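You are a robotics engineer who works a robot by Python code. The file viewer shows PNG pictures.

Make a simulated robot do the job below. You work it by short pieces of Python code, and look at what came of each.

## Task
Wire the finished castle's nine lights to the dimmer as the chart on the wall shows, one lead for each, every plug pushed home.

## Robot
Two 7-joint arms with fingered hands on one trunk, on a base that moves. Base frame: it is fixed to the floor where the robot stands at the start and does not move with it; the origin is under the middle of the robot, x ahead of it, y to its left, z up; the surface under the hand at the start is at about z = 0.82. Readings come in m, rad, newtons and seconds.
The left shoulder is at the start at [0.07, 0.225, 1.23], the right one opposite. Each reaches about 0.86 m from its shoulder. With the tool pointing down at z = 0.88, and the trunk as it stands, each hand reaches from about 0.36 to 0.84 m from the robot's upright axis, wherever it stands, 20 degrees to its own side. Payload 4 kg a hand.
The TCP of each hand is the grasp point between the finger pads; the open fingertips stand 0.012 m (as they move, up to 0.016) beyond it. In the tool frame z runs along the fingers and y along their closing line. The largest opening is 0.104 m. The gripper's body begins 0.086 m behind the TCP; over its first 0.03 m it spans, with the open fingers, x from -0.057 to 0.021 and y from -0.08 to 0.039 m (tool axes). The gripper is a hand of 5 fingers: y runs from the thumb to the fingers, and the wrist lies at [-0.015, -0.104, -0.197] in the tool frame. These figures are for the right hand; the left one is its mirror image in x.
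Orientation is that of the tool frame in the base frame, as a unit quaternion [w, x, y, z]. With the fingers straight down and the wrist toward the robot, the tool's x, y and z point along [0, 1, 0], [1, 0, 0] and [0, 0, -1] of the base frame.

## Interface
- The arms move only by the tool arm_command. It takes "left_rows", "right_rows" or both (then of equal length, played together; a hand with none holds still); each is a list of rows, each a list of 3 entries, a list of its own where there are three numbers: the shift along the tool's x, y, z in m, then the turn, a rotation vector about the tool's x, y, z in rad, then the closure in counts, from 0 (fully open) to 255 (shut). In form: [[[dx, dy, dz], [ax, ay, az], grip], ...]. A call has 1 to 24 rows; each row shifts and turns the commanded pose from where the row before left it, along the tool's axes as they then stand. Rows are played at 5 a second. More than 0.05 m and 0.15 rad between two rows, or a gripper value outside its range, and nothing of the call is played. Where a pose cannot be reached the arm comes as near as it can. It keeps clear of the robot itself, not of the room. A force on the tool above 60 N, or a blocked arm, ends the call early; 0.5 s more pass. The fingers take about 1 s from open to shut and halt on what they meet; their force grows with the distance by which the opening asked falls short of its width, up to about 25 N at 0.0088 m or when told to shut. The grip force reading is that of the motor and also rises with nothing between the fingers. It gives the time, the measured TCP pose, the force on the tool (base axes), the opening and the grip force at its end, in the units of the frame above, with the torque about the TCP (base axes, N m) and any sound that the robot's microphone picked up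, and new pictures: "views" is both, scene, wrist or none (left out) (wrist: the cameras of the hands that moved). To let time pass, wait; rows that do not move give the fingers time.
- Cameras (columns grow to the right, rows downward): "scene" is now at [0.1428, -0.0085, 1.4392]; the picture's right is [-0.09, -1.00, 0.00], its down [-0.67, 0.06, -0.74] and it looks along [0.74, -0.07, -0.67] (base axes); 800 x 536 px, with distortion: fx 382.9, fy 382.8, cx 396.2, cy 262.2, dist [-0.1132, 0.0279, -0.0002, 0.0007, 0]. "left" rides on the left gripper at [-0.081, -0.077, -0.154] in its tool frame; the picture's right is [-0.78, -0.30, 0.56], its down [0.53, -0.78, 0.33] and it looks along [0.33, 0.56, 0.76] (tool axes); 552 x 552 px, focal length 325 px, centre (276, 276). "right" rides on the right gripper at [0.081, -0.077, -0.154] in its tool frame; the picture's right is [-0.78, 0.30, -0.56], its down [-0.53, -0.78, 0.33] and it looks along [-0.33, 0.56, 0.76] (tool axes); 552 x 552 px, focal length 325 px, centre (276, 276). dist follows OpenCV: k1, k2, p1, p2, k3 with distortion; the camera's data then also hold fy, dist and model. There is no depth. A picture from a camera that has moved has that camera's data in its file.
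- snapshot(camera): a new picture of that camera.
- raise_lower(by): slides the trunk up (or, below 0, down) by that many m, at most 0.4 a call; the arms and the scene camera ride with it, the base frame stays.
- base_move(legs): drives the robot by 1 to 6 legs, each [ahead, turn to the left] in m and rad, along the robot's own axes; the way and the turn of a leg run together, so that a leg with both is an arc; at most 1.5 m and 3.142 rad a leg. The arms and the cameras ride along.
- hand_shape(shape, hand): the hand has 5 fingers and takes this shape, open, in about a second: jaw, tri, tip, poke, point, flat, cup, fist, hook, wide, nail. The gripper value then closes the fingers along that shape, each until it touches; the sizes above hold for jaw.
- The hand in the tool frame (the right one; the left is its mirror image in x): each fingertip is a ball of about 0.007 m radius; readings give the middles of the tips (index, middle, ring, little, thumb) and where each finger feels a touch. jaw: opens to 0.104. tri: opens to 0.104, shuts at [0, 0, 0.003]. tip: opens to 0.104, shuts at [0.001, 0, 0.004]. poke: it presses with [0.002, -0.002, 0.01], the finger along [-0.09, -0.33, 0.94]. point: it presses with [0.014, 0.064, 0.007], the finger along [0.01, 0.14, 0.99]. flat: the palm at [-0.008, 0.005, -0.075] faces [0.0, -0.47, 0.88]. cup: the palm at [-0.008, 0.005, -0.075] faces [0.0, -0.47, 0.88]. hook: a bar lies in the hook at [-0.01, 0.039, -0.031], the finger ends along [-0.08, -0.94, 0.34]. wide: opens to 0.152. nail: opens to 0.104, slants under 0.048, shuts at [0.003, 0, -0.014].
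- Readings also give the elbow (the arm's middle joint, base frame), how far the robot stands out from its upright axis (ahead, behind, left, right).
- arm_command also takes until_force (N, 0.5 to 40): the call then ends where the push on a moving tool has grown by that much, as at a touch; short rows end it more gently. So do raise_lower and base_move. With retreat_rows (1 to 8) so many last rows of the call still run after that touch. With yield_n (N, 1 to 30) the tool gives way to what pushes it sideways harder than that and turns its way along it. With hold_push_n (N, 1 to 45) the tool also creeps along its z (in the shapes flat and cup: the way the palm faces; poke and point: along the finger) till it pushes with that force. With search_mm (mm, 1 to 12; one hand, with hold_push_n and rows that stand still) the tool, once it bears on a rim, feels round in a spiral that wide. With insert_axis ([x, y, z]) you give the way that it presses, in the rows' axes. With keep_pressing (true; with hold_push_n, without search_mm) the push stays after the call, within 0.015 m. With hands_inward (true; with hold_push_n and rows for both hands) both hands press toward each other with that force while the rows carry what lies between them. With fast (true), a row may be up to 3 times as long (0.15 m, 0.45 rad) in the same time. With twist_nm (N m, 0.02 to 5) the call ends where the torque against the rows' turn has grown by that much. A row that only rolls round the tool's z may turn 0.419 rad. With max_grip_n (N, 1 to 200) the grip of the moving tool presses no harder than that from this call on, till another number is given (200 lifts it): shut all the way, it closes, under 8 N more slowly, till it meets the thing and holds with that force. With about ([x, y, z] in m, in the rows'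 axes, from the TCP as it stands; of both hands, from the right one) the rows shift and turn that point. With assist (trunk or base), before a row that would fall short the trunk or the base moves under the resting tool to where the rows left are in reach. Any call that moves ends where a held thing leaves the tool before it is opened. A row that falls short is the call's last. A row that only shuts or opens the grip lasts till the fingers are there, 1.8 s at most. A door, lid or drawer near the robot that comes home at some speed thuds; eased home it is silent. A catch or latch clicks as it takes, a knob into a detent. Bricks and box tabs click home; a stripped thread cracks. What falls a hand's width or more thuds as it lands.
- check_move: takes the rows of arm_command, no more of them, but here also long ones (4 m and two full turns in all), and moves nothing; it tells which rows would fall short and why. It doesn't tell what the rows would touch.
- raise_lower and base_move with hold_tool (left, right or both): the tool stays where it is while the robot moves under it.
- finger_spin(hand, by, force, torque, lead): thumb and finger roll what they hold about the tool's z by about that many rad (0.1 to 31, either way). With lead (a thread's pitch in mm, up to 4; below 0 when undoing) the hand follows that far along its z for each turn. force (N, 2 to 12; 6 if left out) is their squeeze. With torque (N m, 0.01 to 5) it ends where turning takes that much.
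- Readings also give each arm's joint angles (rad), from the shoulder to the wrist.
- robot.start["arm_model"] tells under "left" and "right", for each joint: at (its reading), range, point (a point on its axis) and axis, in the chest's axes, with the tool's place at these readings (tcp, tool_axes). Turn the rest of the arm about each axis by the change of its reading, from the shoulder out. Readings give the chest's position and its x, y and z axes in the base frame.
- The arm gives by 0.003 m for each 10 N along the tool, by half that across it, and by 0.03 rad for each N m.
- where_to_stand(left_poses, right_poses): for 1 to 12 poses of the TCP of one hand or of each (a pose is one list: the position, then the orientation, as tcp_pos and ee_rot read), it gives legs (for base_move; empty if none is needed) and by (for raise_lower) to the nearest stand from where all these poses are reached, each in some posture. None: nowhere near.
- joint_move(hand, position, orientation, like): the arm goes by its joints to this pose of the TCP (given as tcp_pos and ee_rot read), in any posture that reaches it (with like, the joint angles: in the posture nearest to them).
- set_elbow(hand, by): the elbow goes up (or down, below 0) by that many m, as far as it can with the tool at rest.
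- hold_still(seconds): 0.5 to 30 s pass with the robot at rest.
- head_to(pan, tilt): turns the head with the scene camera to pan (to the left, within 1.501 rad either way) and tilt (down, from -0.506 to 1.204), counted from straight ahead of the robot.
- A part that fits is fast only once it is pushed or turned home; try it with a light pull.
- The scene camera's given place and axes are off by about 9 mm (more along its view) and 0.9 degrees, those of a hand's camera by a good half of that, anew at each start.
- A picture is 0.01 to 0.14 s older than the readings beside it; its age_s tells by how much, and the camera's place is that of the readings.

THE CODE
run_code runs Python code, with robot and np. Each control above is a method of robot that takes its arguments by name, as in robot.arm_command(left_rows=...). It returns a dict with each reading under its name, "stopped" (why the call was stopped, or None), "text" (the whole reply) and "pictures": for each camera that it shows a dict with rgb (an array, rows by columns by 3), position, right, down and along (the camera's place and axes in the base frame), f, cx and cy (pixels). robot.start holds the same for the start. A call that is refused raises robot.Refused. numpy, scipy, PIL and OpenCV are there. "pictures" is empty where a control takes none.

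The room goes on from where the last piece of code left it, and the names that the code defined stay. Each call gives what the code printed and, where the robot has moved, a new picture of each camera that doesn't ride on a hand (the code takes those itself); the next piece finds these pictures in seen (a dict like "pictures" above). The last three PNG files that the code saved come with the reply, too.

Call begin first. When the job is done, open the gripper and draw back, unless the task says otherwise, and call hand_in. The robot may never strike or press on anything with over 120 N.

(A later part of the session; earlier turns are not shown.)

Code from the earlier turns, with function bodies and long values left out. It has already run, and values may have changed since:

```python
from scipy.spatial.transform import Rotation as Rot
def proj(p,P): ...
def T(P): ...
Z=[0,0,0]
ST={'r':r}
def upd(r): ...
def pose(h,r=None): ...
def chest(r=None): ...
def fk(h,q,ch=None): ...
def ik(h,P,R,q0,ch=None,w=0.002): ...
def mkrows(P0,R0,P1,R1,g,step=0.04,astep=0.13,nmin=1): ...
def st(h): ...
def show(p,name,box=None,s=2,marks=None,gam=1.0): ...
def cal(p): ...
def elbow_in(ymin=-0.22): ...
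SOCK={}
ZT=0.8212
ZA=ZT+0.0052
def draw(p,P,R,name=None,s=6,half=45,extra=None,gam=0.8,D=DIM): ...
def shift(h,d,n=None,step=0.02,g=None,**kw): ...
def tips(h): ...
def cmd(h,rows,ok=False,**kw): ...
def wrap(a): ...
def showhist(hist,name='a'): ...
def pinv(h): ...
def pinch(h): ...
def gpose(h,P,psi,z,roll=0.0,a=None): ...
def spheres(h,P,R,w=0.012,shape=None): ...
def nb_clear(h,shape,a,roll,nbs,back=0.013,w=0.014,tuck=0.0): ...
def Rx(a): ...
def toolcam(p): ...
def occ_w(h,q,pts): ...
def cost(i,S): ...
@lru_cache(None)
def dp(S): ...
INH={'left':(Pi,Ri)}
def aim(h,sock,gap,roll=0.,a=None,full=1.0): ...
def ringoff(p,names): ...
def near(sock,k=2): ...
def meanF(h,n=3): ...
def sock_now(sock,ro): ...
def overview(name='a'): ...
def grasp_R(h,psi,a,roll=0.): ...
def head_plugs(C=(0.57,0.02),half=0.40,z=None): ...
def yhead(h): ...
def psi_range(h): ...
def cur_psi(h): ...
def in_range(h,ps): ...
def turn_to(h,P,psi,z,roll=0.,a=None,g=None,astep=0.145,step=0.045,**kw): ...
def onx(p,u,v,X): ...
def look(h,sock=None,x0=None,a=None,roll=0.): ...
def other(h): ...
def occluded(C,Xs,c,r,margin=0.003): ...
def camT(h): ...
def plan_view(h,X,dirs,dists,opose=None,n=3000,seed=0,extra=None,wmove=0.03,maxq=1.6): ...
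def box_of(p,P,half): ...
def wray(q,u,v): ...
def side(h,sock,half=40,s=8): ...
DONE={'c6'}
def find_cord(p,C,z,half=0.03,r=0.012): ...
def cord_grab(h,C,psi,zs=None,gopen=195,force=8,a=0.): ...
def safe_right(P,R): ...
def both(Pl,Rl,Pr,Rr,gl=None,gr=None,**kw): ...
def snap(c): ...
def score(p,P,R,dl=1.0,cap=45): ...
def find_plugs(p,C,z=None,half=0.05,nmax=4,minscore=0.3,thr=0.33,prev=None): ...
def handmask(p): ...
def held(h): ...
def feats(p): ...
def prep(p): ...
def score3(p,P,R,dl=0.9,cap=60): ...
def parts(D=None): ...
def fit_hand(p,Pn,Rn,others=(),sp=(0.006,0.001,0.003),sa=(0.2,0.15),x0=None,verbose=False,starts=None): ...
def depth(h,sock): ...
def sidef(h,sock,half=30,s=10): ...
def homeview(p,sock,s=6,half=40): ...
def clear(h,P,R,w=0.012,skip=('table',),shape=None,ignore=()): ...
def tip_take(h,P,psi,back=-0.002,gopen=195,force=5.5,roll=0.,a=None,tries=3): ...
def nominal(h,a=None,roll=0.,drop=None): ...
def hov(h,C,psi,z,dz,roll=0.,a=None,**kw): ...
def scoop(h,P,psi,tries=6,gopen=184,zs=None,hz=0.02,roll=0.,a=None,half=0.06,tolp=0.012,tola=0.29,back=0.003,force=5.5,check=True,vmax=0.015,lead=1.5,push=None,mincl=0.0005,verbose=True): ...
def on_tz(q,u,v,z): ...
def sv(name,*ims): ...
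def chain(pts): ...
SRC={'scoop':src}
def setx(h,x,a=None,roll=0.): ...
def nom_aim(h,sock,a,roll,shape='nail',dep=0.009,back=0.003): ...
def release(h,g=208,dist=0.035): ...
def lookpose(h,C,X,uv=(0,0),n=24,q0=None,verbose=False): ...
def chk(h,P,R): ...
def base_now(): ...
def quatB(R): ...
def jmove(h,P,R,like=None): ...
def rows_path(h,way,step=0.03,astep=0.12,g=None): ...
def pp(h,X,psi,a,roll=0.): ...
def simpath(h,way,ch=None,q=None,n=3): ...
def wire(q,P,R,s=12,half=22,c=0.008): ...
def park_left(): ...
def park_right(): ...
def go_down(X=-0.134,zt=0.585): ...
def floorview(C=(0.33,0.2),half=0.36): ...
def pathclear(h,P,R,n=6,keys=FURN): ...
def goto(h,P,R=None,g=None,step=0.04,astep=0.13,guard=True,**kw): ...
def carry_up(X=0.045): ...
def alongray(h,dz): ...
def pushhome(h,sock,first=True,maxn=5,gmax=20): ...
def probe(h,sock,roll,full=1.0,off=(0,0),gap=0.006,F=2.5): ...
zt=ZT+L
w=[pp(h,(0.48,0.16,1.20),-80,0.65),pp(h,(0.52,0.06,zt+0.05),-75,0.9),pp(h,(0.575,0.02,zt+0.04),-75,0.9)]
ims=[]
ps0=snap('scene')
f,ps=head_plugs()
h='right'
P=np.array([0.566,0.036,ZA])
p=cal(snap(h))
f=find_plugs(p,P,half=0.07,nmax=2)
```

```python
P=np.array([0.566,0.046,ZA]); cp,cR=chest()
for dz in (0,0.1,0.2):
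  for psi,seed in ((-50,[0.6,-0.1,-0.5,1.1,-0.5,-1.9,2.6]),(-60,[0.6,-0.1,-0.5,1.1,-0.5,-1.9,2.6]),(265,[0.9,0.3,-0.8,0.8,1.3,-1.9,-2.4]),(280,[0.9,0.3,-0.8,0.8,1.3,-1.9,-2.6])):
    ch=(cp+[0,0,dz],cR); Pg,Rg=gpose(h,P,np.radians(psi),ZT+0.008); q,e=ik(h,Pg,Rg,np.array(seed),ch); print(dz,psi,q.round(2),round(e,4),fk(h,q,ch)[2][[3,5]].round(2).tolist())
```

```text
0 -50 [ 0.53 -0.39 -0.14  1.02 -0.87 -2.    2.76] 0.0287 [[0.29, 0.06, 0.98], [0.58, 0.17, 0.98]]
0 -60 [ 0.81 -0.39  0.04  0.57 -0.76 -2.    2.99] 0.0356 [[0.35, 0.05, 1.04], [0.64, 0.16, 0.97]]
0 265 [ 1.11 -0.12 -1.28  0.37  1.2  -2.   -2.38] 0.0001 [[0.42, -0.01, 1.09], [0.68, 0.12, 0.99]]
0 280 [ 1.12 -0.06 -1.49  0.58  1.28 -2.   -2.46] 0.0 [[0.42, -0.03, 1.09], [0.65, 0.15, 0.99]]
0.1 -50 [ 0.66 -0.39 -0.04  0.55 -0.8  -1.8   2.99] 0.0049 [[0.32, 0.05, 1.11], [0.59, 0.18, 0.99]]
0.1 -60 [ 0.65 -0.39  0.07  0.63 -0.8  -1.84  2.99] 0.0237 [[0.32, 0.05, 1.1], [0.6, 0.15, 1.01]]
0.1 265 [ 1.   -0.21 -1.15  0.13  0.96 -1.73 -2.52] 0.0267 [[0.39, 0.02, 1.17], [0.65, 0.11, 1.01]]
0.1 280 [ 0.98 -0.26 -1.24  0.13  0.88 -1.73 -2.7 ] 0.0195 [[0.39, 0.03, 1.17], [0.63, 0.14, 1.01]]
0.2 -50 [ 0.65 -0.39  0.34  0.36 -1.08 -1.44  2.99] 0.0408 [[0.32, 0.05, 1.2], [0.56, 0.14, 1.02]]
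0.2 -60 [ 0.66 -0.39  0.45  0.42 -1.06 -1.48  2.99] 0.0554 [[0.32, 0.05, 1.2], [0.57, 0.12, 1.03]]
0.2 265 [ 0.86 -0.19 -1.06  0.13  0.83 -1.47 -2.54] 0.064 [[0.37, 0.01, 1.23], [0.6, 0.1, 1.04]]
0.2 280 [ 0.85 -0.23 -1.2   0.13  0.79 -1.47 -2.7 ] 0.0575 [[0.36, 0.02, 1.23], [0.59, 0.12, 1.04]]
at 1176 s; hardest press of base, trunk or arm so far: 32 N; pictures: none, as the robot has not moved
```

```python
def reorient(h,P,psi,Pto,psito,zs=None,a=0.15):
    zs=ZT if zs is None else zs
    hov(h,P,psi+np.pi,zs+0.008,0.04,a=a,g=184)
    ok,hist=scoop(h,P,psi,zs=zs,back=0.0,doff=np.pi,a=a)
    if not ok: return False
    shift(h,[0,0,0.006],n=2); turn_to(h,Pto,psito+np.pi,zs+0.0135,a=a,astep=0.12,step=0.015); tips(h)
    shift(h,[0,0,-0.0045],n=2); cmd(h,[[Z,Z,190]]); shift(h,[0,0,0.03],n=2); return True
ok=reorient(h,P,np.radians(-72),(0.59,0.02),np.radians(10)); print(ok); st(h)
p=cal(snap(h)); f=find_plugs(p,(0.59,0.02),half=0.07,nmax=2); print([(x[0],np.degrees(x[1]),x[2]) for x in f]); sv('a',show(p,None,s=1.2))
```

```text
0 1181.4 [0.5578 0.0559 0.8264] 292.0 0.78 d 0.0045 ang 0.06 speed 0.0 (0.0218, 'apron', 0)
1 1183.2 [0.5549 0.0546 0.8264] 292.0 0.77 d 0.0017 ang 0.01 speed 0.0017 (0.0218, 'apron', 0)
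right w 0.0053 gf 5.0 idx [ 0.0041  0.0082 -0.0128] th [ 0.002  -0.0131 -0.0149] touch [[0.0028, 0.0048, -0.0122], None, None, None, [0.0024, -0.0081, -0.0127]] F [-0.6687 -0.9126  3.5   ]
pinch [0.5544 0.0544 0.8296] 1184.5 1186.6
right w 0.0046 gf 5.6 idx [ 0.0041  0.0082 -0.0128] th [ 0.002  -0.0131 -0.0149] touch [[0.0022, 0.0028, -0.0111], None, None, None, [0.0031, -0.0084, -0.0114]] F [0.8438 0.4337 0.5   ]
True
right P [0.5916 0.0217 0.846 ] F [ 0.2129 -0.0684  0.2   ] w 0.0267 gf 0.1 elb [ 0.3643 -0.1972  1.0386] q [0.826, 0.433, -0.761, 1.138, 1.45, -1.555, -1.236] t 1193.8
[(array([0.5811, 0.0337, 0.8264]), np.float64(-44.99008487676364), np.float64(0.6319302172129257))]
at 1194 s; hardest press of base, trunk or arm so far: 32 N; pictures: scene, a.png
```

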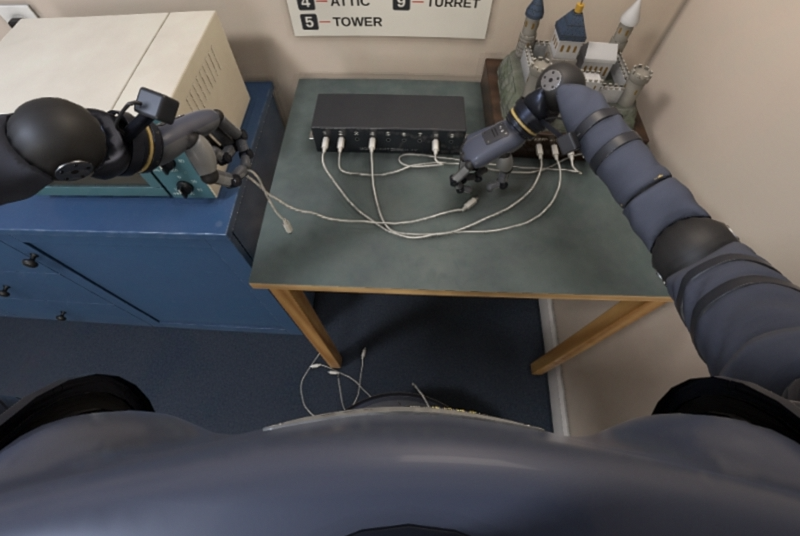

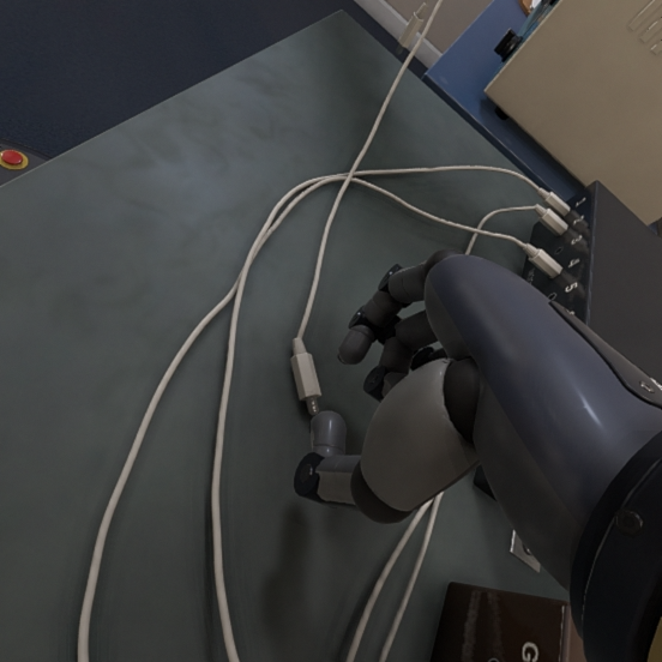

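```python
P,psi=f[0][:2]
Pg,Rg=gpose(h,P,psi+0.44,ZT+0.008); print(ik(h,Pg,Rg,np.array([0.6,-0.1,-0.5,1.1,-0.5,-1.9,2.6])))
hov(h,P,np.radians(0),ZT+0.008,0.025,g=184); st(h)
p=cal(snap(h)); f=find_plugs(p,P,half=0.07,nmax=1); print([(x[0],np.degrees(x[1]),x[2]) for x in f]); P,psi=f[0][:2]
if psi>np.radians(-55):
    ok,hist=scoop(h,P,psi,back=0.0035,doff=max(0,np.radians(-18)-psi) if psi>np.radians(-46) else 0.5,gopen=180); print(ok); st(h)
    if ok:
        shift(h,[0,0.005,0.012],n=4); shift(h,[0,0.01,0.02],n=3); tips(h)
        p,im,ro=look(h); x1=INH[h+'x'].copy(); sv('a',im,show(p,None,s=1))
```

```text
(array([ 0.4226, -0.2026, -0.4624,  1.3057, -0.7303, -1.9971,  2.3543]), np.float64(2.284291776596242e-05))
right P [0.5862 0.0467 0.8385] F [ 0.4484  0.3727 -0.6   ] w 0.028 gf 0.0 elb [ 0.2632 -0.0448  0.9394] q [0.394, -0.054, -0.635, 1.539, -0.599, -1.958, 2.135] t 1203.9
[(array([0.5841, 0.0368, 0.8264]), np.float64(-45.33827921164833), np.float64(0.6793965969662228))]
0 1203.9 [0.5843 0.0373 0.8264] -45.0 0.68 d 0.0035 ang 0.32 speed 0.0 (0.0219, 'apron', 0)
1 1205.5 [0.5844 0.0363 0.8264] -46.0 0.75 d 0.0022 ang 0.14 speed 0.0006 (0.0219, 'apron', 0)
right w 0.0 gf 5.7 idx [ 0.0042  0.0056 -0.0124] th [ 0.0023 -0.0072 -0.0135] touch None F [-0.1367 -0.4258 -0.3   ]
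pinch [0.5845 0.0471 0.8497] 1206.0 1208.0
False
right P [0.5874 0.046  0.8355] F [-0.1367 -0.4258 -0.3   ] w 0.0 gf 5.7 elb [ 0.2727 -0.0129  0.9489] q [0.428, -0.152, -0.557, 1.408, -0.675, -2.004, 2.236] t 1208.0
at 1208 s; hardest press of base, trunk or arm so far: 32 N; pictures: scene
```

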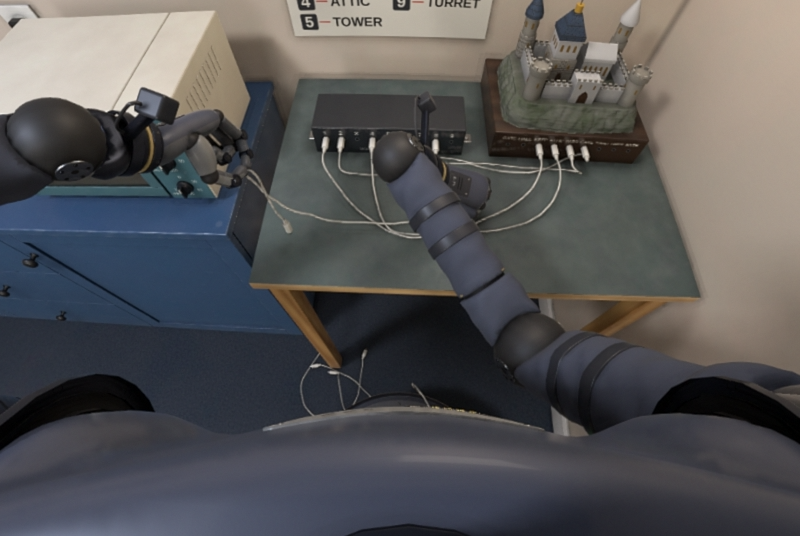

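```python
print(ST['r']['text'][:300])
cmd(h,[[Z,Z,180]])
Pg,Rg=gpose(h,P,np.radians(-18),ZT+0.0085); P0,R0=pose(h)
print(robot.check_move(right_rows=mkrows(P0,R0,Pg,Rg,180,0.01))['text'][:600])
```

```text
clock: 1208.0
left_tcp_pos: [0.5333, 0.2902, 1.0134]
left_ee_rot: [0.143, 0.739, 0.637, -0.168]
left_wrist_force: [-0.7, 1.0, -1.1]
left_torque: [-0.01, 0.03, 0.04]
left_grip_width: 0.0
left_grasp_force: 3.5
left_shape: nail
left_fingertips: [[-0.0036, 0.0031, -0.0133], [0.0096, -0.0029, -0.0556], [
right hand would fall short: row 2, 3 (row 2: the arm would meet the robot's body; short by 0.007 m and 0.052 rad; the last pose is in reach with the trunk moved by 0.05 m; with assist the robot looks for a place from which the rows are in reach)
right fingertips at the last pose, as now bent (base frame): [[0.573, -0.074, 0.829], [0.564, -0.04, 0.855], [0.549, -0.029, 0.857], [0.538, -0.022, 0.859], [0.593, -0.033, 0.83]]
at 1213 s; hardest press of base, trunk or arm so far: 32 N; pictures: scene
```

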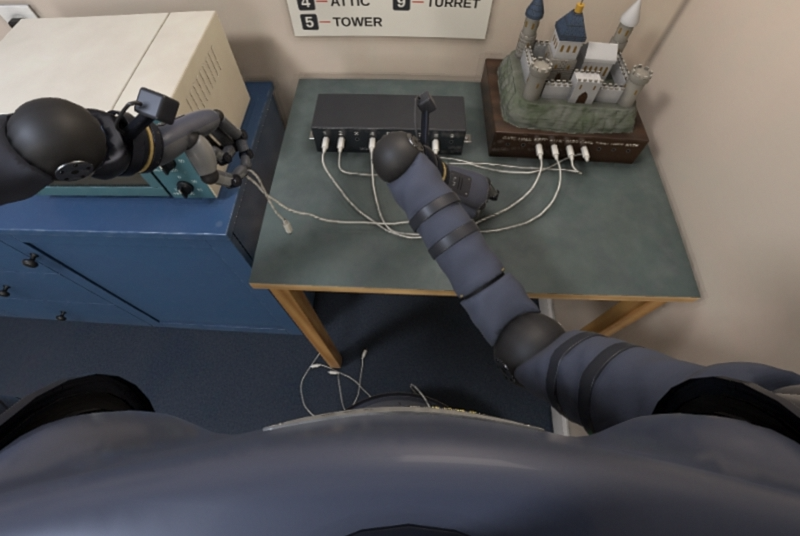

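```python
src=SRC['scoop'].replace("t1=ST['r']['clock']\n","t1=ST['r']['clock']\n            if np.linalg.norm(pose(h)[0]-Pe)>0.006: print('fell short',pose(h)[0]-Pe); return False,hist\n")
assert src!=SRC['scoop']; SRC['scoop']=src; exec(src)
r=upd(robot.raise_lower(by=0.07,hold_tool='both')); print(r['stopped']); st(h)
ok,hist=scoop(h,P,psi,back=0.0035,doff=0.46,gopen=180); print(ok); st(h)
if ok:
    shift(h,[0,0.005,0.012],n=4); shift(h,[0,0.01,0.02],n=3); tips(h)
    p,im,ro=look(h); x1=INH[h+'x'].copy(); sv('a',im,show(p,None,s=1))
```

```text
None
right P [0.5873 0.0459 0.8355] F [-0.1141  0.0836 -0.6   ] w 0.0297 gf 0.0 elb [ 0.2727 -0.0129  0.9489] q [0.428, -0.152, -0.557, 1.408, -0.675, -2.005, 2.236] t 1216.6
0 1216.6 [0.5853 0.0379 0.8264] -45.0 0.7 d 0.0038 ang 0.14 speed 0.0 (0.0219, 'apron', 0)
1 1217.2 [0.5854 0.0379 0.8264] -45.0 0.71 d 0.0038 ang 0.14 speed 0.0001 (0.0219, 'apron', 0)
fell short [0.0016 0.007  0.0195]
False
right P [0.5873 0.0459 0.8355] F [ 0.2134 -1.3836 -0.3   ] w 0.0297 gf 0.1 elb [ 0.2727 -0.0129  0.9489] q [0.428, -0.152, -0.557, 1.408, -0.675, -2.005, 2.236] t 1217.7
at 1218 s; hardest press of base, trunk or arm so far: 32 N; pictures: scene
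```

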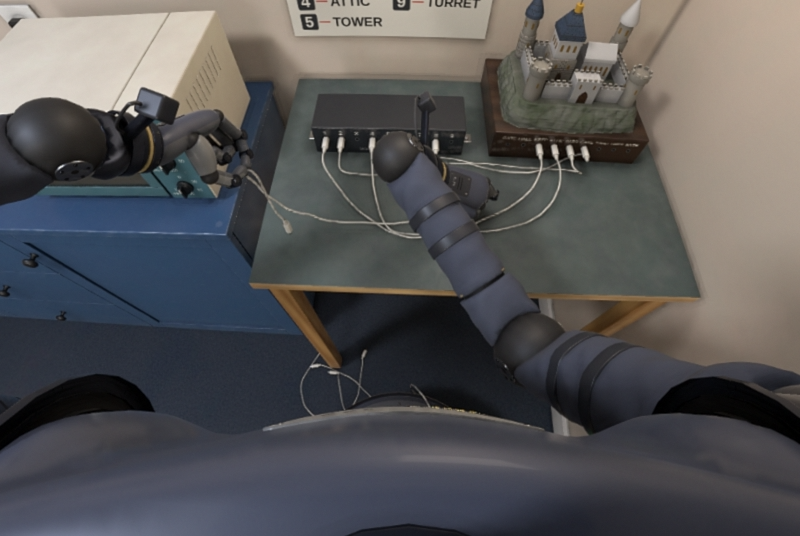

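```python
print(chest()[0])
turn_to(h,(0.59,0.035),np.radians(5),0.86); st(h)
r=upd(robot.raise_lower(by=0.08,hold_tool='left')); print(r['text'][:200]); print(chest()[0]); st(h)
Pg,Rg=gpose(h,P,np.radians(-19),ZT+0.0085); P0,R0=pose(h)
print(robot.check_move(right_rows=mkrows(P0,R0,Pg,Rg,180,0.02))['text'][:400])
```

```text
[0.0475 0.143  1.2353]
right P [0.5924 0.034  0.8476] F [ 1.3993 -1.2008  0.5   ] w 0.0297 gf 0.0 elb [ 0.2674 -0.0638  0.9411] q [0.396, 0.012, -0.646, 1.597, -0.536, -1.922, 2.073] t 1222.0
clock: 1223.8
left_tcp_pos: [0.5327, 0.2915, 1.0143]
left_ee_rot: [0.142, 0.739, 0.637, -0.168]
left_wrist_force: [-0.4, -0.2, 0.0]
left_torque: [-0.02, -0.01, -0.01]
left_grip_width: 0.0
left_grasp_f
[0.0468 0.143  1.3147]
right P [0.594  0.0356 0.926 ] F [ 0.0684  0.2129 -0.2   ] w 0.0297 gf 0.1 elb [ 0.2706 -0.0664  1.0173] q [0.405, 0.014, -0.651, 1.597, -0.529, -1.93, 2.077] t 1223.8
every row is in reach
right fingertips at the last pose, as now bent (base frame): [[0.571, -0.074, 0.829], [0.563, -0.04, 0.856], [0.548, -0.029, 0.858], [0.538, -0.022, 0.859], [0.592, -0.034, 0.831]]
at 1224 s; hardest press of base, trunk or arm so far: 32 N; pictures: scene
```

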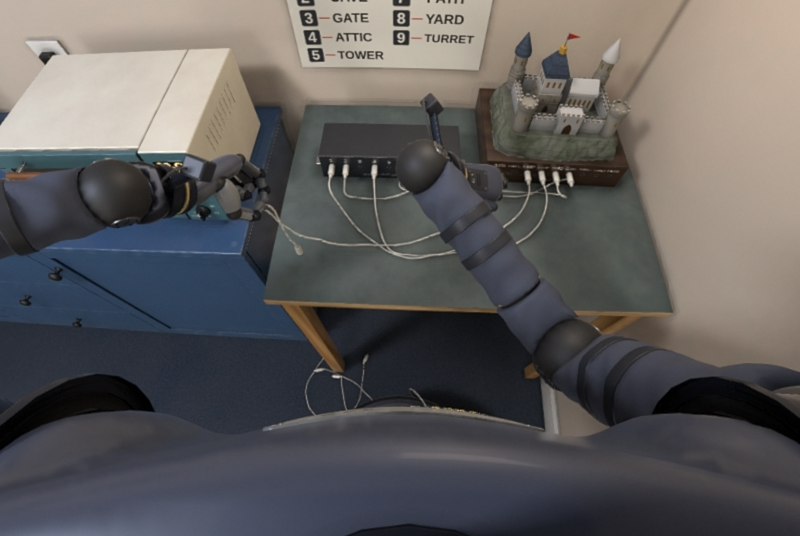

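```python
hov(h,P,psi+0.46,ZT+0.008,0.02,g=180)
ok,hist=scoop(h,P,psi,back=0.0035,doff=0.46,gopen=180); print(ok); st(h)
if ok:
    shift(h,[0,0.005,0.012],n=4); shift(h,[0,0.01,0.02],n=3); tips(h)
    p,im,ro=look(h); x1=INH[h+'x'].copy(); sv('a',im,show(p,None,s=1))
    for roll in (0.4,0.5,0.6): print(roll,clear(h,*aim(h,'d9',-0.009,roll=roll),0.006),ik(h,*aim(h,'d9',-0.009,roll=roll),np.array(ST['r']['right_joint angles'])))
```

```text
0 1228.4 [0.5858 0.0387 0.8264] -45.0 0.66 d 0.0058 ang 0.01 speed 0.0 (0.0219, 'apron', 0)
1 1229.3 [0.5864 0.0387 0.8264] -45.0 0.68 d 0.0009 ang 0.0 speed 0.0007 (0.0219, 'apron', 0)
right w 0.0049 gf 4.8 idx [ 0.0033  0.0077 -0.0126] th [ 0.0032 -0.0132 -0.015 ] touch [[0.004, 0.0029, -0.0086], None, None, None, [0.0013, -0.0077, -0.0118]] F [-1.5434  0.1667  2.5   ]
pinch [0.5848 0.0394 0.8301] 1230.4 1232.7
True
right P [0.5876 0.038  0.8159] F [-1.5434  0.1667  2.5   ] w 0.0049 gf 4.8 elb [ 0.3062 -0.0357  1.0418] q [0.543, -0.061, -0.81, 1.025, -0.283, -1.871, 2.707] t 1232.7
right w 0.0047 gf 5.5 idx [ 0.0033  0.0077 -0.0126] th [ 0.0016 -0.0128 -0.0151] touch [[0.0026, 0.0037, -0.0093], None, None, None, [0.0017, -0.0081, -0.0103]] F [ 0.1141 -0.0836 -0.5   ]
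in hand [ 3.8  0.3  0.7 -1.7  0.4  2.7] score 0.7 Pi [ 0.0049 -0.0025 -0.0098]
0.4 (0.0033, 'd8', 2) (array([ 0.7296,  0.0522, -0.7413,  0.996 ,  0.142 , -1.5158,  2.3629]), np.float64(2.0583584885947467e-05))
0.5 (0.0042, 'dimmer', 3) (array([ 0.7011,  0.0822, -0.6897,  1.0423,  0.2047, -1.4762,  2.3371]), np.float64(2.2721673693734454e-05))
0.6 (0.0043, 'dimmer', 3) (array([ 0.673 ,  0.1067, -0.636 ,  1.0763,  0.2708, -1.4338,  2.3052]), np.float64(2.588778899302266e-05))
at 1235 s; hardest press of base, trunk or arm so far: 32 N; pictures: scene, a.png
```

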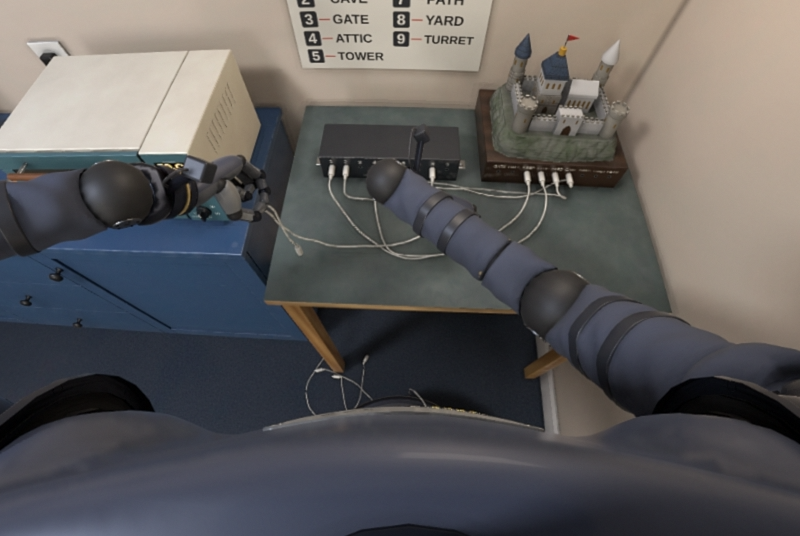

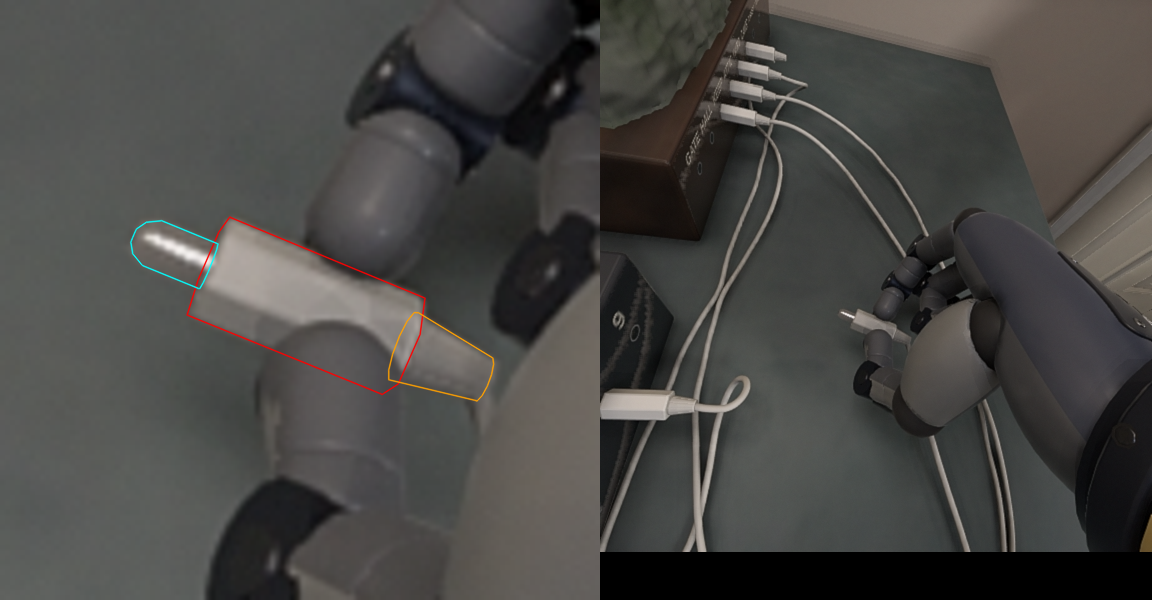

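```python
shift('left',[0.03,-0.01,-0.01],n=2)
goto(h,*aim(h,'d9',0.05,roll=0.5),step=0.02); tips(h); st(h)
p,im,ro=look(h,'d9',x0=INH[h+'x']); x2=INH[h+'x']; xm=(x1+x2)/2; xm[5]=x2[5]; setx(h,xm)
u,v=proj(p,SOCK['d9'])[0]
sv('b',im,wire(toolcam(p),*INH[h]),show(p,None,(u-50,v-50,u+50,v+60),4,marks=proj(p,np.array([SOCK['d9'],SOCK['d8']])),gam=0.6))
d=probe(h,'d9',0.5,off=(0.3,0))
```

```text
right w 0.0047 gf 5.1 idx [ 0.0033  0.0077 -0.0126] th [ 0.0039 -0.0137 -0.0145] touch [[0.0036, 0.003, -0.0089], None, None, None, [0.0021, -0.0077, -0.0098]] F [ 0.1372 -0.8895  0.2   ]
right P [0.6313 0.0701 0.85  ] F [ 0.1372 -0.8895  0.2   ] w 0.0047 gf 5.1 elb [ 0.3138 -0.1165  1.0438] q [0.557, 0.166, -0.719, 1.342, 0.197, -1.597, 2.421] t 1241.3
in hand [ 4.4  0.3  0.5 -2.1 -0.5  6.1] score 0.75 Pi [ 0.0054 -0.003  -0.0093]
aimed [-6.8 -0.2  0.3]
probe True [2.2 1.9 0.2] [-0.2  0.8  1.3] 0.005
at 1248 s; hardest press of base, trunk or arm so far: 32 N; pictures: scene, b.png, a.png
```

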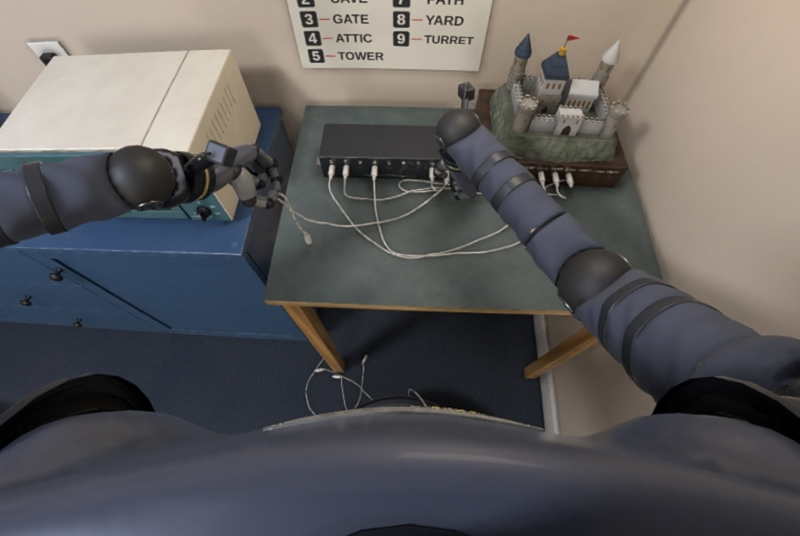

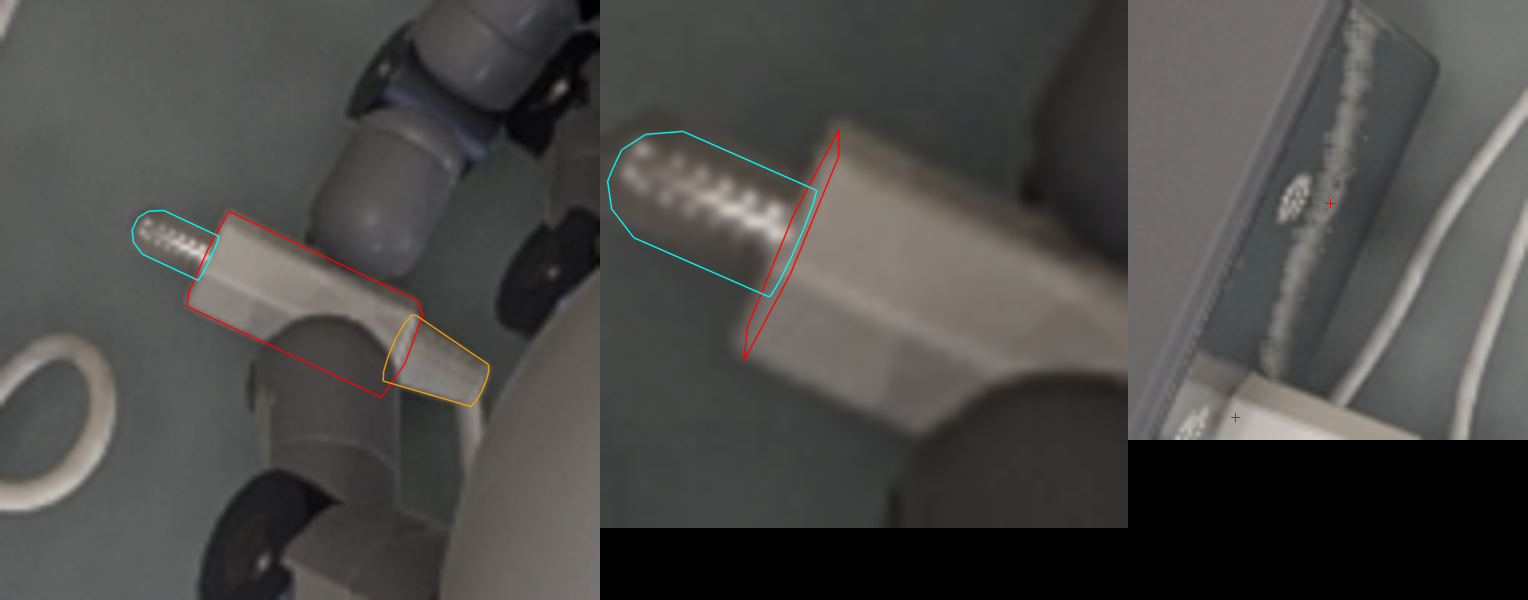

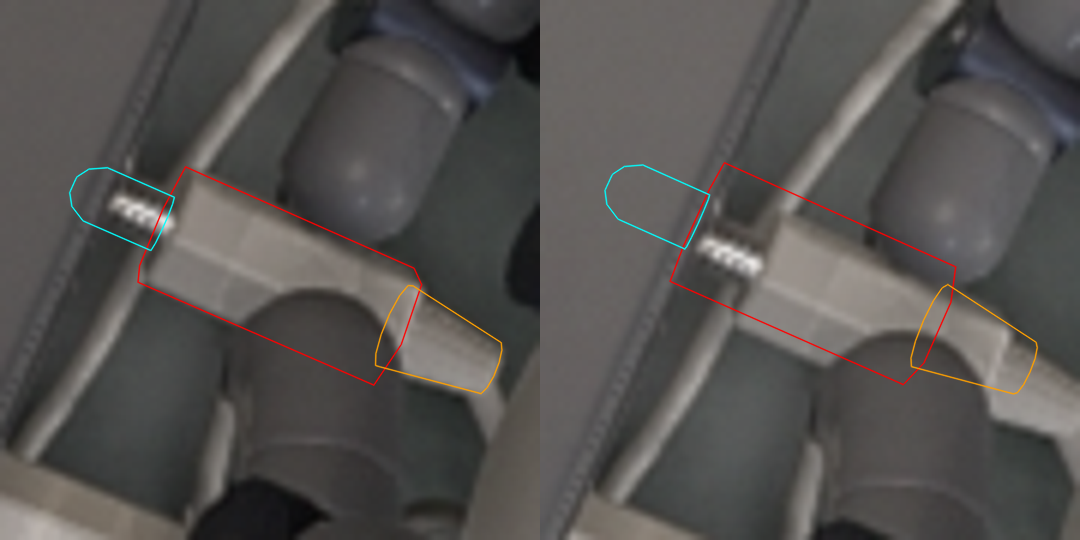

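```python
r=shift(h,[0.005,-0.0005,0],n=7,until_force=5,max_grip_n=12,ok=True); print(bool(r['stopped']),r.get('heard'),T(r[h+'_wrist_force']).round(1),depth(h,'d9').round(1))
p=cal(snap(h)); q=toolcam(p); im=draw(q,*INH[h],s=6,half=45); sv('a',im,homeview(p,'d9',half=45))
```

```text
True None [-3.   0.2  1. ] [ 2.8  0.8 -0.6]
at 1253 s; hardest press of base, trunk or arm so far: 32 N; pictures: scene, a.png
```

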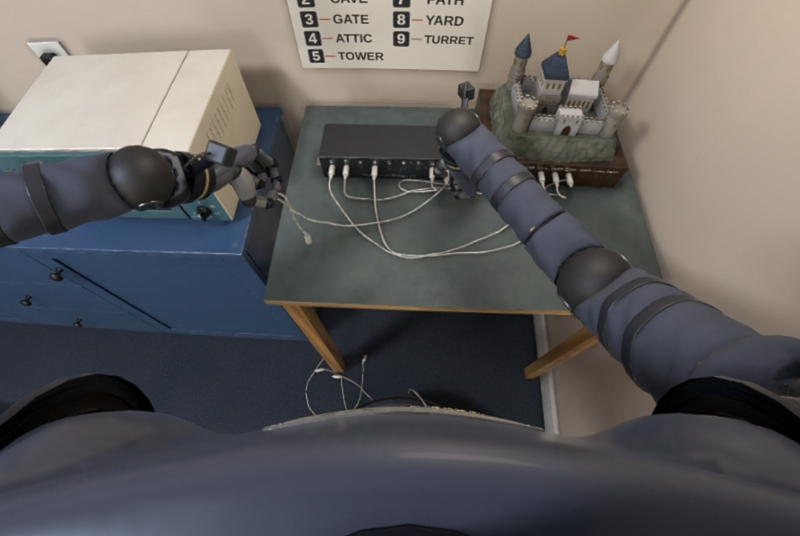

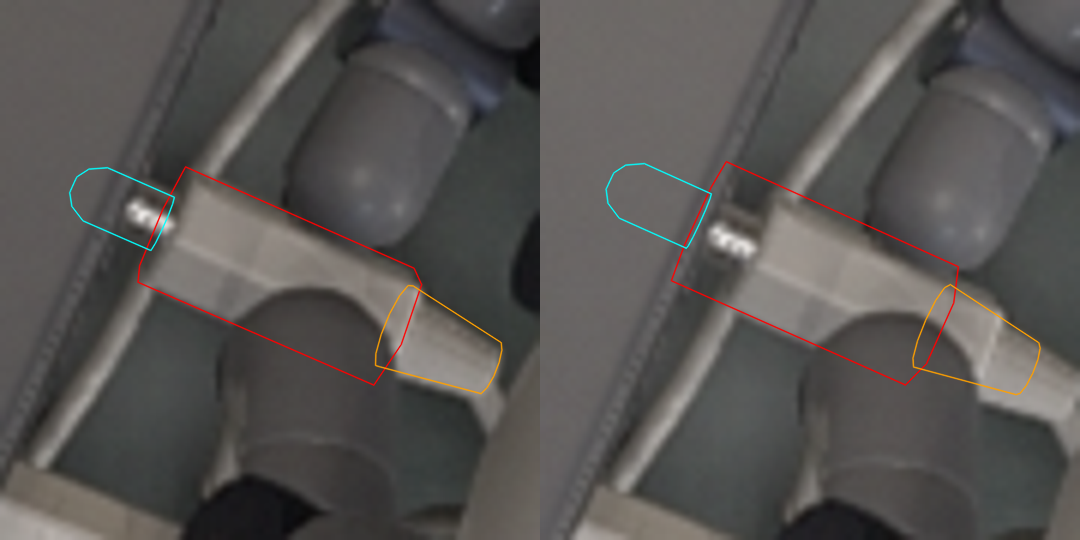

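```python
ok=pushhome(h,'d9',maxn=5); print(ok)
im0=homeview(cal(snap(h)),'d9',half=40)
if ok:
    release(h); DONE.add('d9'); im=homeview(cal(snap(h)),'d9'); sv('a',im0,im)
    goto(h,*gpose(h,(0.54,-0.2),0.5,0.95,0,0.3),g=184,step=0.045,astep=0.145); st(h)
else: sv('a',im0)
```

```text
0 False None [-6.9 -0.5 -0.2] [8.2 0.3 0.4] 0.0026
1 False snap [-8.4  0.3  2.8] [10.3 -0.1  0. ] 0.0026
after [-5.2 -0.8  1.9] [10.7  0.5 -0.1]
True
right w 0.0197 gf 0.0 idx [ 0.0035  0.017  -0.0141] th [ 0.0035 -0.0168 -0.015 ] touch None F [-0.6461 -0.4032  0.2   ]
elbow [ 0.34   -0.1073  1.0677] -> [ 0.3257 -0.0753  1.0542]
right P [ 0.5415 -0.2015  0.9383] F [-1.1555 -0.3805  0.2   ] w 0.0288 gf 0.1 elb [ 0.1808 -0.3333  1.1136] q [0.129, 0.909, -0.468, 2.054, 0.166, -1.511, 1.862] t 1269.7
at 1270 s; hardest press of base, trunk or arm so far: 32 N; pictures: scene, a.png
```

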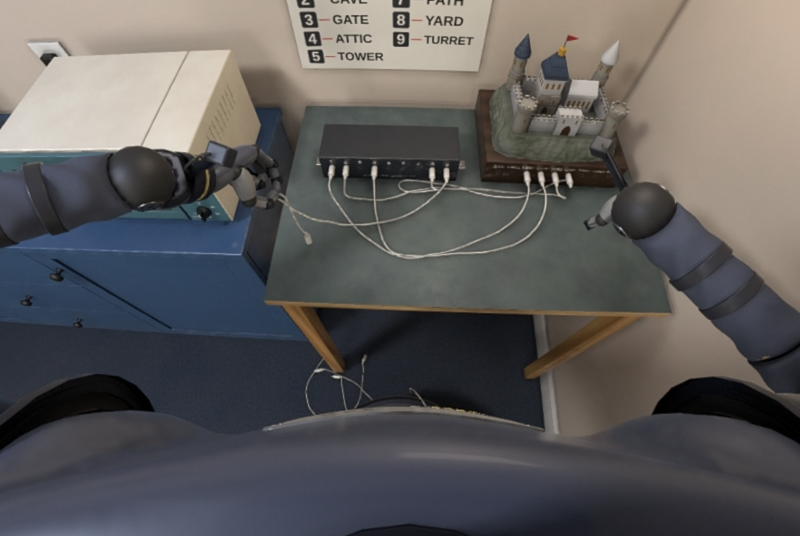

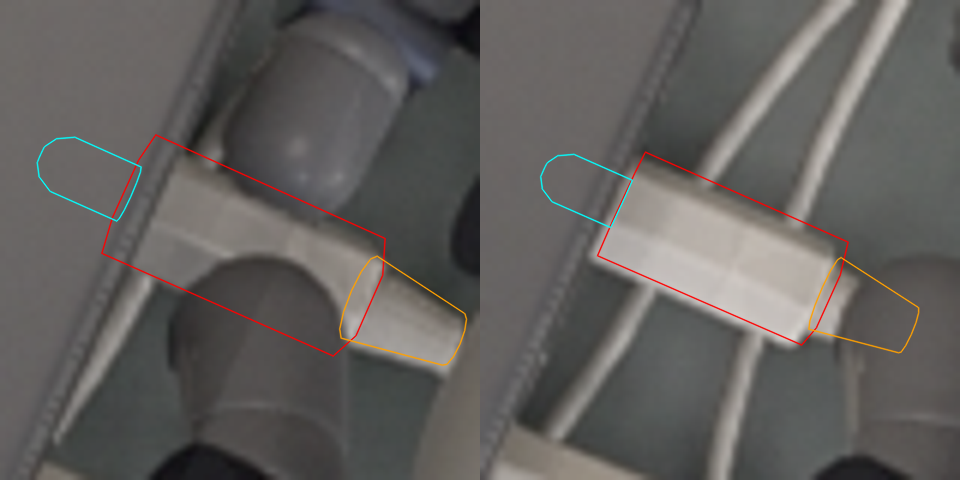

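```python
elbow_in(); st('right')
h='left'
w=[pp(h,(0.53,0.20,1.03),-75,0.45),pp(h,(0.59,0.11,1.01),-60,0.45)]; simpath(h,w,n=1)
cmd(h,rows_path(h,w,0.02,0.1)); upd(robot.hold_still(seconds=0.6)); p0=cal(snap(h))
w=[pp(h,(0.59,0.11,0.975),-60,0.45),pp(h,(0.54,0.04,0.92),-60,0.45),pp(h,(0.515,0.02,0.85),-60,0.45)]; simpath(h,w,n=1)
cmd(h,rows_path(h,w,0.012,0.1)); p=cal(snap(h)); st(h)
sv('a',show(p0,None,s=1),show(p,None,s=1))
```

```text
elbow [ 0.1808 -0.3333  1.1136] -> [ 0.1408 -0.1543  0.9973]
right P [ 0.5409 -0.2     0.9368] F [-0.0684 -0.2129 -0.1   ] w 0.0288 gf 0.0 elb [ 0.1408 -0.1543  0.9973] q [-0.016, 0.218, 0.108, 2.054, -0.209, -1.499, 1.119] t 1274.8
[0.53 0.2  1.02] [ 1.24  0.67 -1.67  2.14  0.43 -1.24  2.05] 0.0 elb [0.35 0.57 1.23] wr [0.4  0.27 1.19]
[0.59 0.11 1.  ] [ 1.19  0.26 -1.62  1.75  0.41 -1.45  2.23] 0.0 elb [0.41 0.45 1.2 ] wr [0.45 0.14 1.17]
[0.59 0.11 0.96] [ 1.12  0.25 -1.64  1.69  0.34 -1.4   2.24] 0.0 elb [0.4  0.44 1.18] wr [0.45 0.14 1.13]
[0.54 0.04 0.91] [ 1.    0.04 -1.72  1.56  0.22 -1.45  2.35] 0.0 elb [0.38 0.38 1.14] wr [0.4  0.07 1.08]
[0.52 0.02 0.84] [ 0.87 -0.04 -1.81  1.37  0.11 -1.36  2.43] 0.0 elb [0.36 0.35 1.1 ] wr [0.38 0.05 1.01]
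left P [0.5177 0.0182 0.8374] F [ 0.0152 -0.0988 -0.4   ] w 0.0 gf 3.6 elb [0.3517 0.3446 1.0976] q [0.846, -0.042, -1.766, 1.372, 0.075, -1.375, 2.405] t 1283.6
at 1284 s; hardest press of base, trunk or arm so far: 32 N; pictures: scene, a.png
```

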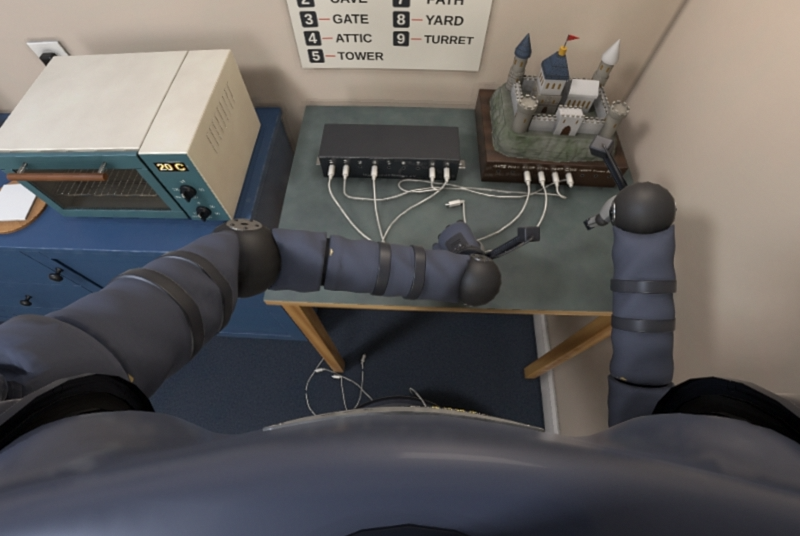

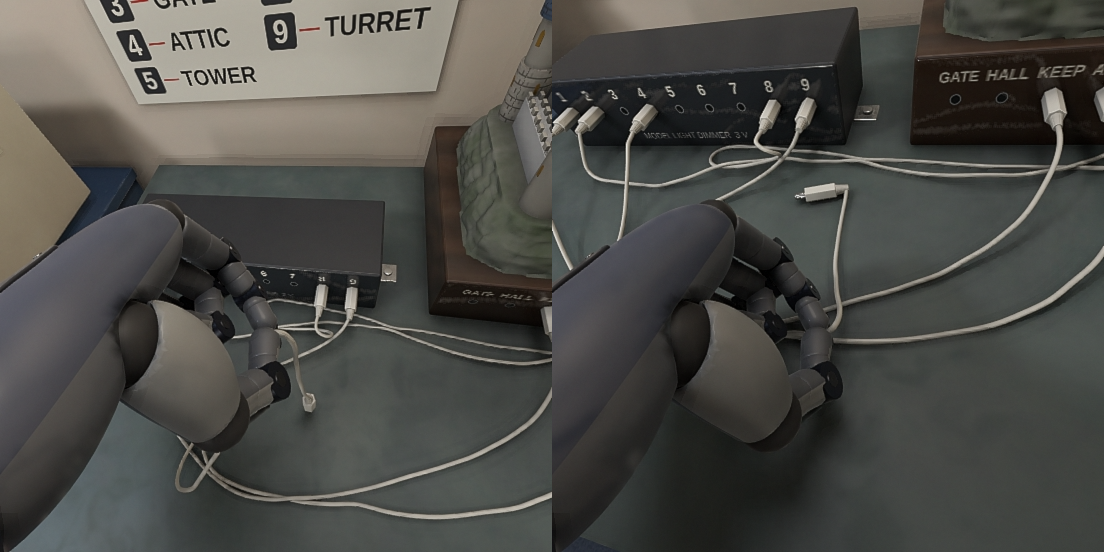

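```python
shift(h,[-0.03,-0.005,-0.012],n=4); cmd(h,[[Z,Z,184]]); shift(h,[0,0,0.05],n=3)
p=cal(snap(h)); f=find_plugs(p,(0.61,0.05),half=0.07,nmax=1); print([(x[0],np.degrees(x[1]),x[2]) for x in f]); im0=show(p,None,s=1)
cmd('left',rows_path('left',[pp('left',(base_now()[0]+0.38,0.47,1.02),-95,0.35)],0.045,0.145,g=184))
h='right'; P,psi=f[0][:2]; hov(h,P,psi,ZT+0.008,0.04,g=184); st(h)
p=cal(snap(h)); f=find_plugs(p,P,half=0.07,nmax=1); print([(x[0],np.degrees(x[1]),x[2]) for x in f]); sv('a',im0,show(p,None,s=1))
```

```text
[(array([0.6122, 0.0479, 0.8264]), np.float64(105.39411720387817), np.float64(0.8097606460873001))]
right P [0.5942 0.0483 0.8553] F [ 0.7833 -0.4863  0.4   ] w 0.0288 gf 0.1 elb [ 0.2304 -0.1805  1.0194] q [0.262, 0.347, -0.393, 1.553, 0.695, -0.963, 0.195] t 1297.2
[(array([0.6126, 0.0493, 0.8264]), np.float64(102.83989679893534), np.float64(0.6868816283346962))]
at 1297 s; hardest press of base, trunk or arm so far: 32 N; pictures: scene, a.png
```

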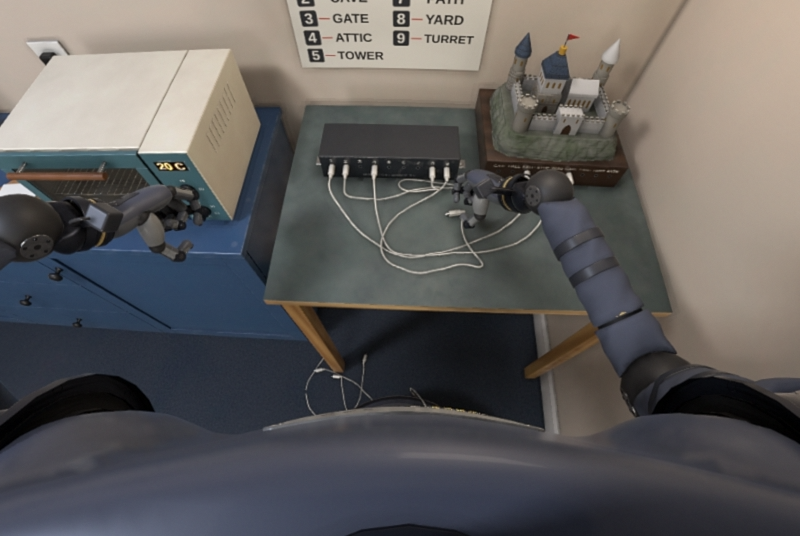

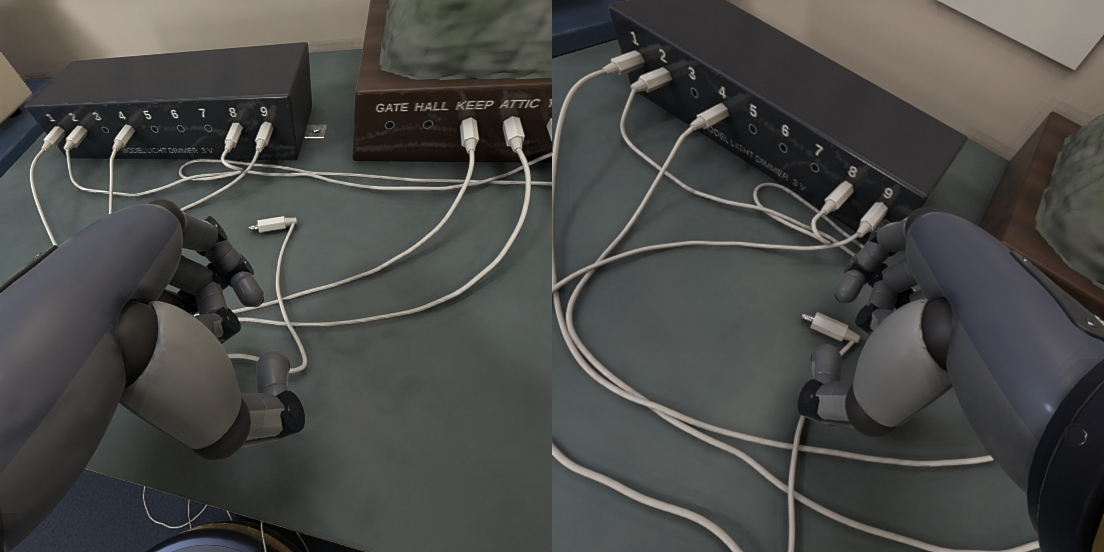

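```python
def rgoto(P,R,seg=0.10,**kw):
    P0,R0=pose('right'); P=np.array(P); rv=Rot.from_matrix(R@R0.T).as_rotvec(); n=int(max(1,np.ceil(np.linalg.norm(P-P0)/seg),np.ceil(np.linalg.norm(rv)/0.7)))
    for s in np.linspace(0,1,n+1)[1:]:
        elbow_in(-0.24); r=goto('right',P0+(P-P0)*s,Rot.from_rotvec(rv*s).as_matrix()@R0,**kw)
    elbow_in(-0.26); return r
P,psi=f[0][:2]
ok,hist=scoop(h,P,psi,back=0.0035); print(ok)
if ok:
    shift(h,[0,0,0.012],n=4); shift(h,[-0.01,-0.01,0.03],n=3); tips(h)
    p,im,ro=look(h); x1=INH[h+'x'].copy()
    for roll in (0.4,0.5,0.6): print(roll,clear(h,*aim(h,'c7',-0.009,roll=roll),0.006),clear(h,*aim(h,'c7',-0.009,roll=roll),0.006,skip=('table','base','c6','apron')))
    Pa,Ra=aim(h,'c7',0.075,roll=0.45); rgoto(Pa+[0,0,0.008],Ra,step=0.025); tips(h); st(h)
    p,im2,ro=look(h,'c7',x0=INH['rightx']); u,v=proj(p,SOCK['c7'])[0]
    imr=show(p,None,(u-60,v-70,u+70,v+60),4,marks=proj(p,np.array([SOCK[k] for k in ('c6','c7','c8','c9')])),gam=0.6); sv('a',im,im2,imr)
```

```text
0 1297.2 [0.6123 0.0544 0.8264] 101.0 0.66 d 0.0108 ang 0.08 speed 0.0 (0.0071, 'd9', 19)
1 1301.9 [0.6135 0.0543 0.8264] 100.0 0.75 d 0.0015 ang 0.02 speed 0.0003 (0.0078, 'd9', 19)
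right w 0.006 gf 5.2 idx [ 0.0037  0.0094 -0.0137] th [ 0.002  -0.0132 -0.0158] touch [[0.0023, 0.0057, -0.0116], None, None, None, [0.002, -0.0079, -0.0135]] F [-0.92    0.0605  3.1   ]
pinch [0.6146 0.0508 0.8265] 1303.0 1305.4
True
right w 0.0058 gf 5.6 idx [ 0.0037  0.0089 -0.0123] th [ 0.0021 -0.0127 -0.0157] touch [[0.0029, 0.0041, -0.0132], None, None, None, [0.0022, -0.0073, -0.0141]] F [0.2051 0.6387 0.2   ]
in hand [ 4.7  0.3  2.2  2.4  1.3 -1.7] score 0.71 Pi [ 0.0063 -0.0019 -0.0108]
0.4 (0.0008, 'c6', 2) (0.0183, 'c5', 3)
0.5 (0.0036, 'c6', 2) (0.0221, 'c5', 3)
0.6 (0.0062, 'base', 3) (0.0232, 'rock', 3)
right w 0.0059 gf 5.0 idx [ 0.0049  0.0084 -0.0141] th [ 0.0031 -0.0127 -0.015 ] touch [[0.0032, 0.0042, -0.0122], None, None, None, [0.004, -0.0077, -0.0137]] F [ 0.8821 -0.4711  0.5   ]
right P [ 0.6103 -0.2252  0.8568] F [ 0.8821 -0.4711  0.5   ] w 0.0059 gf 5.0 elb [ 0.2038 -0.1531  0.9994] q [0.175, 0.22, 0.178, 1.59, -0.028, -1.398, 1.754] t 1313.7
in hand [ 5.1  0.4  2.6  1.9  0.7 -1.7] score 0.74 Pi [ 0.0069 -0.0023 -0.0111]
at 1314 s; hardest press of base, trunk or arm so far: 32 N; pictures: scene, a.png
```

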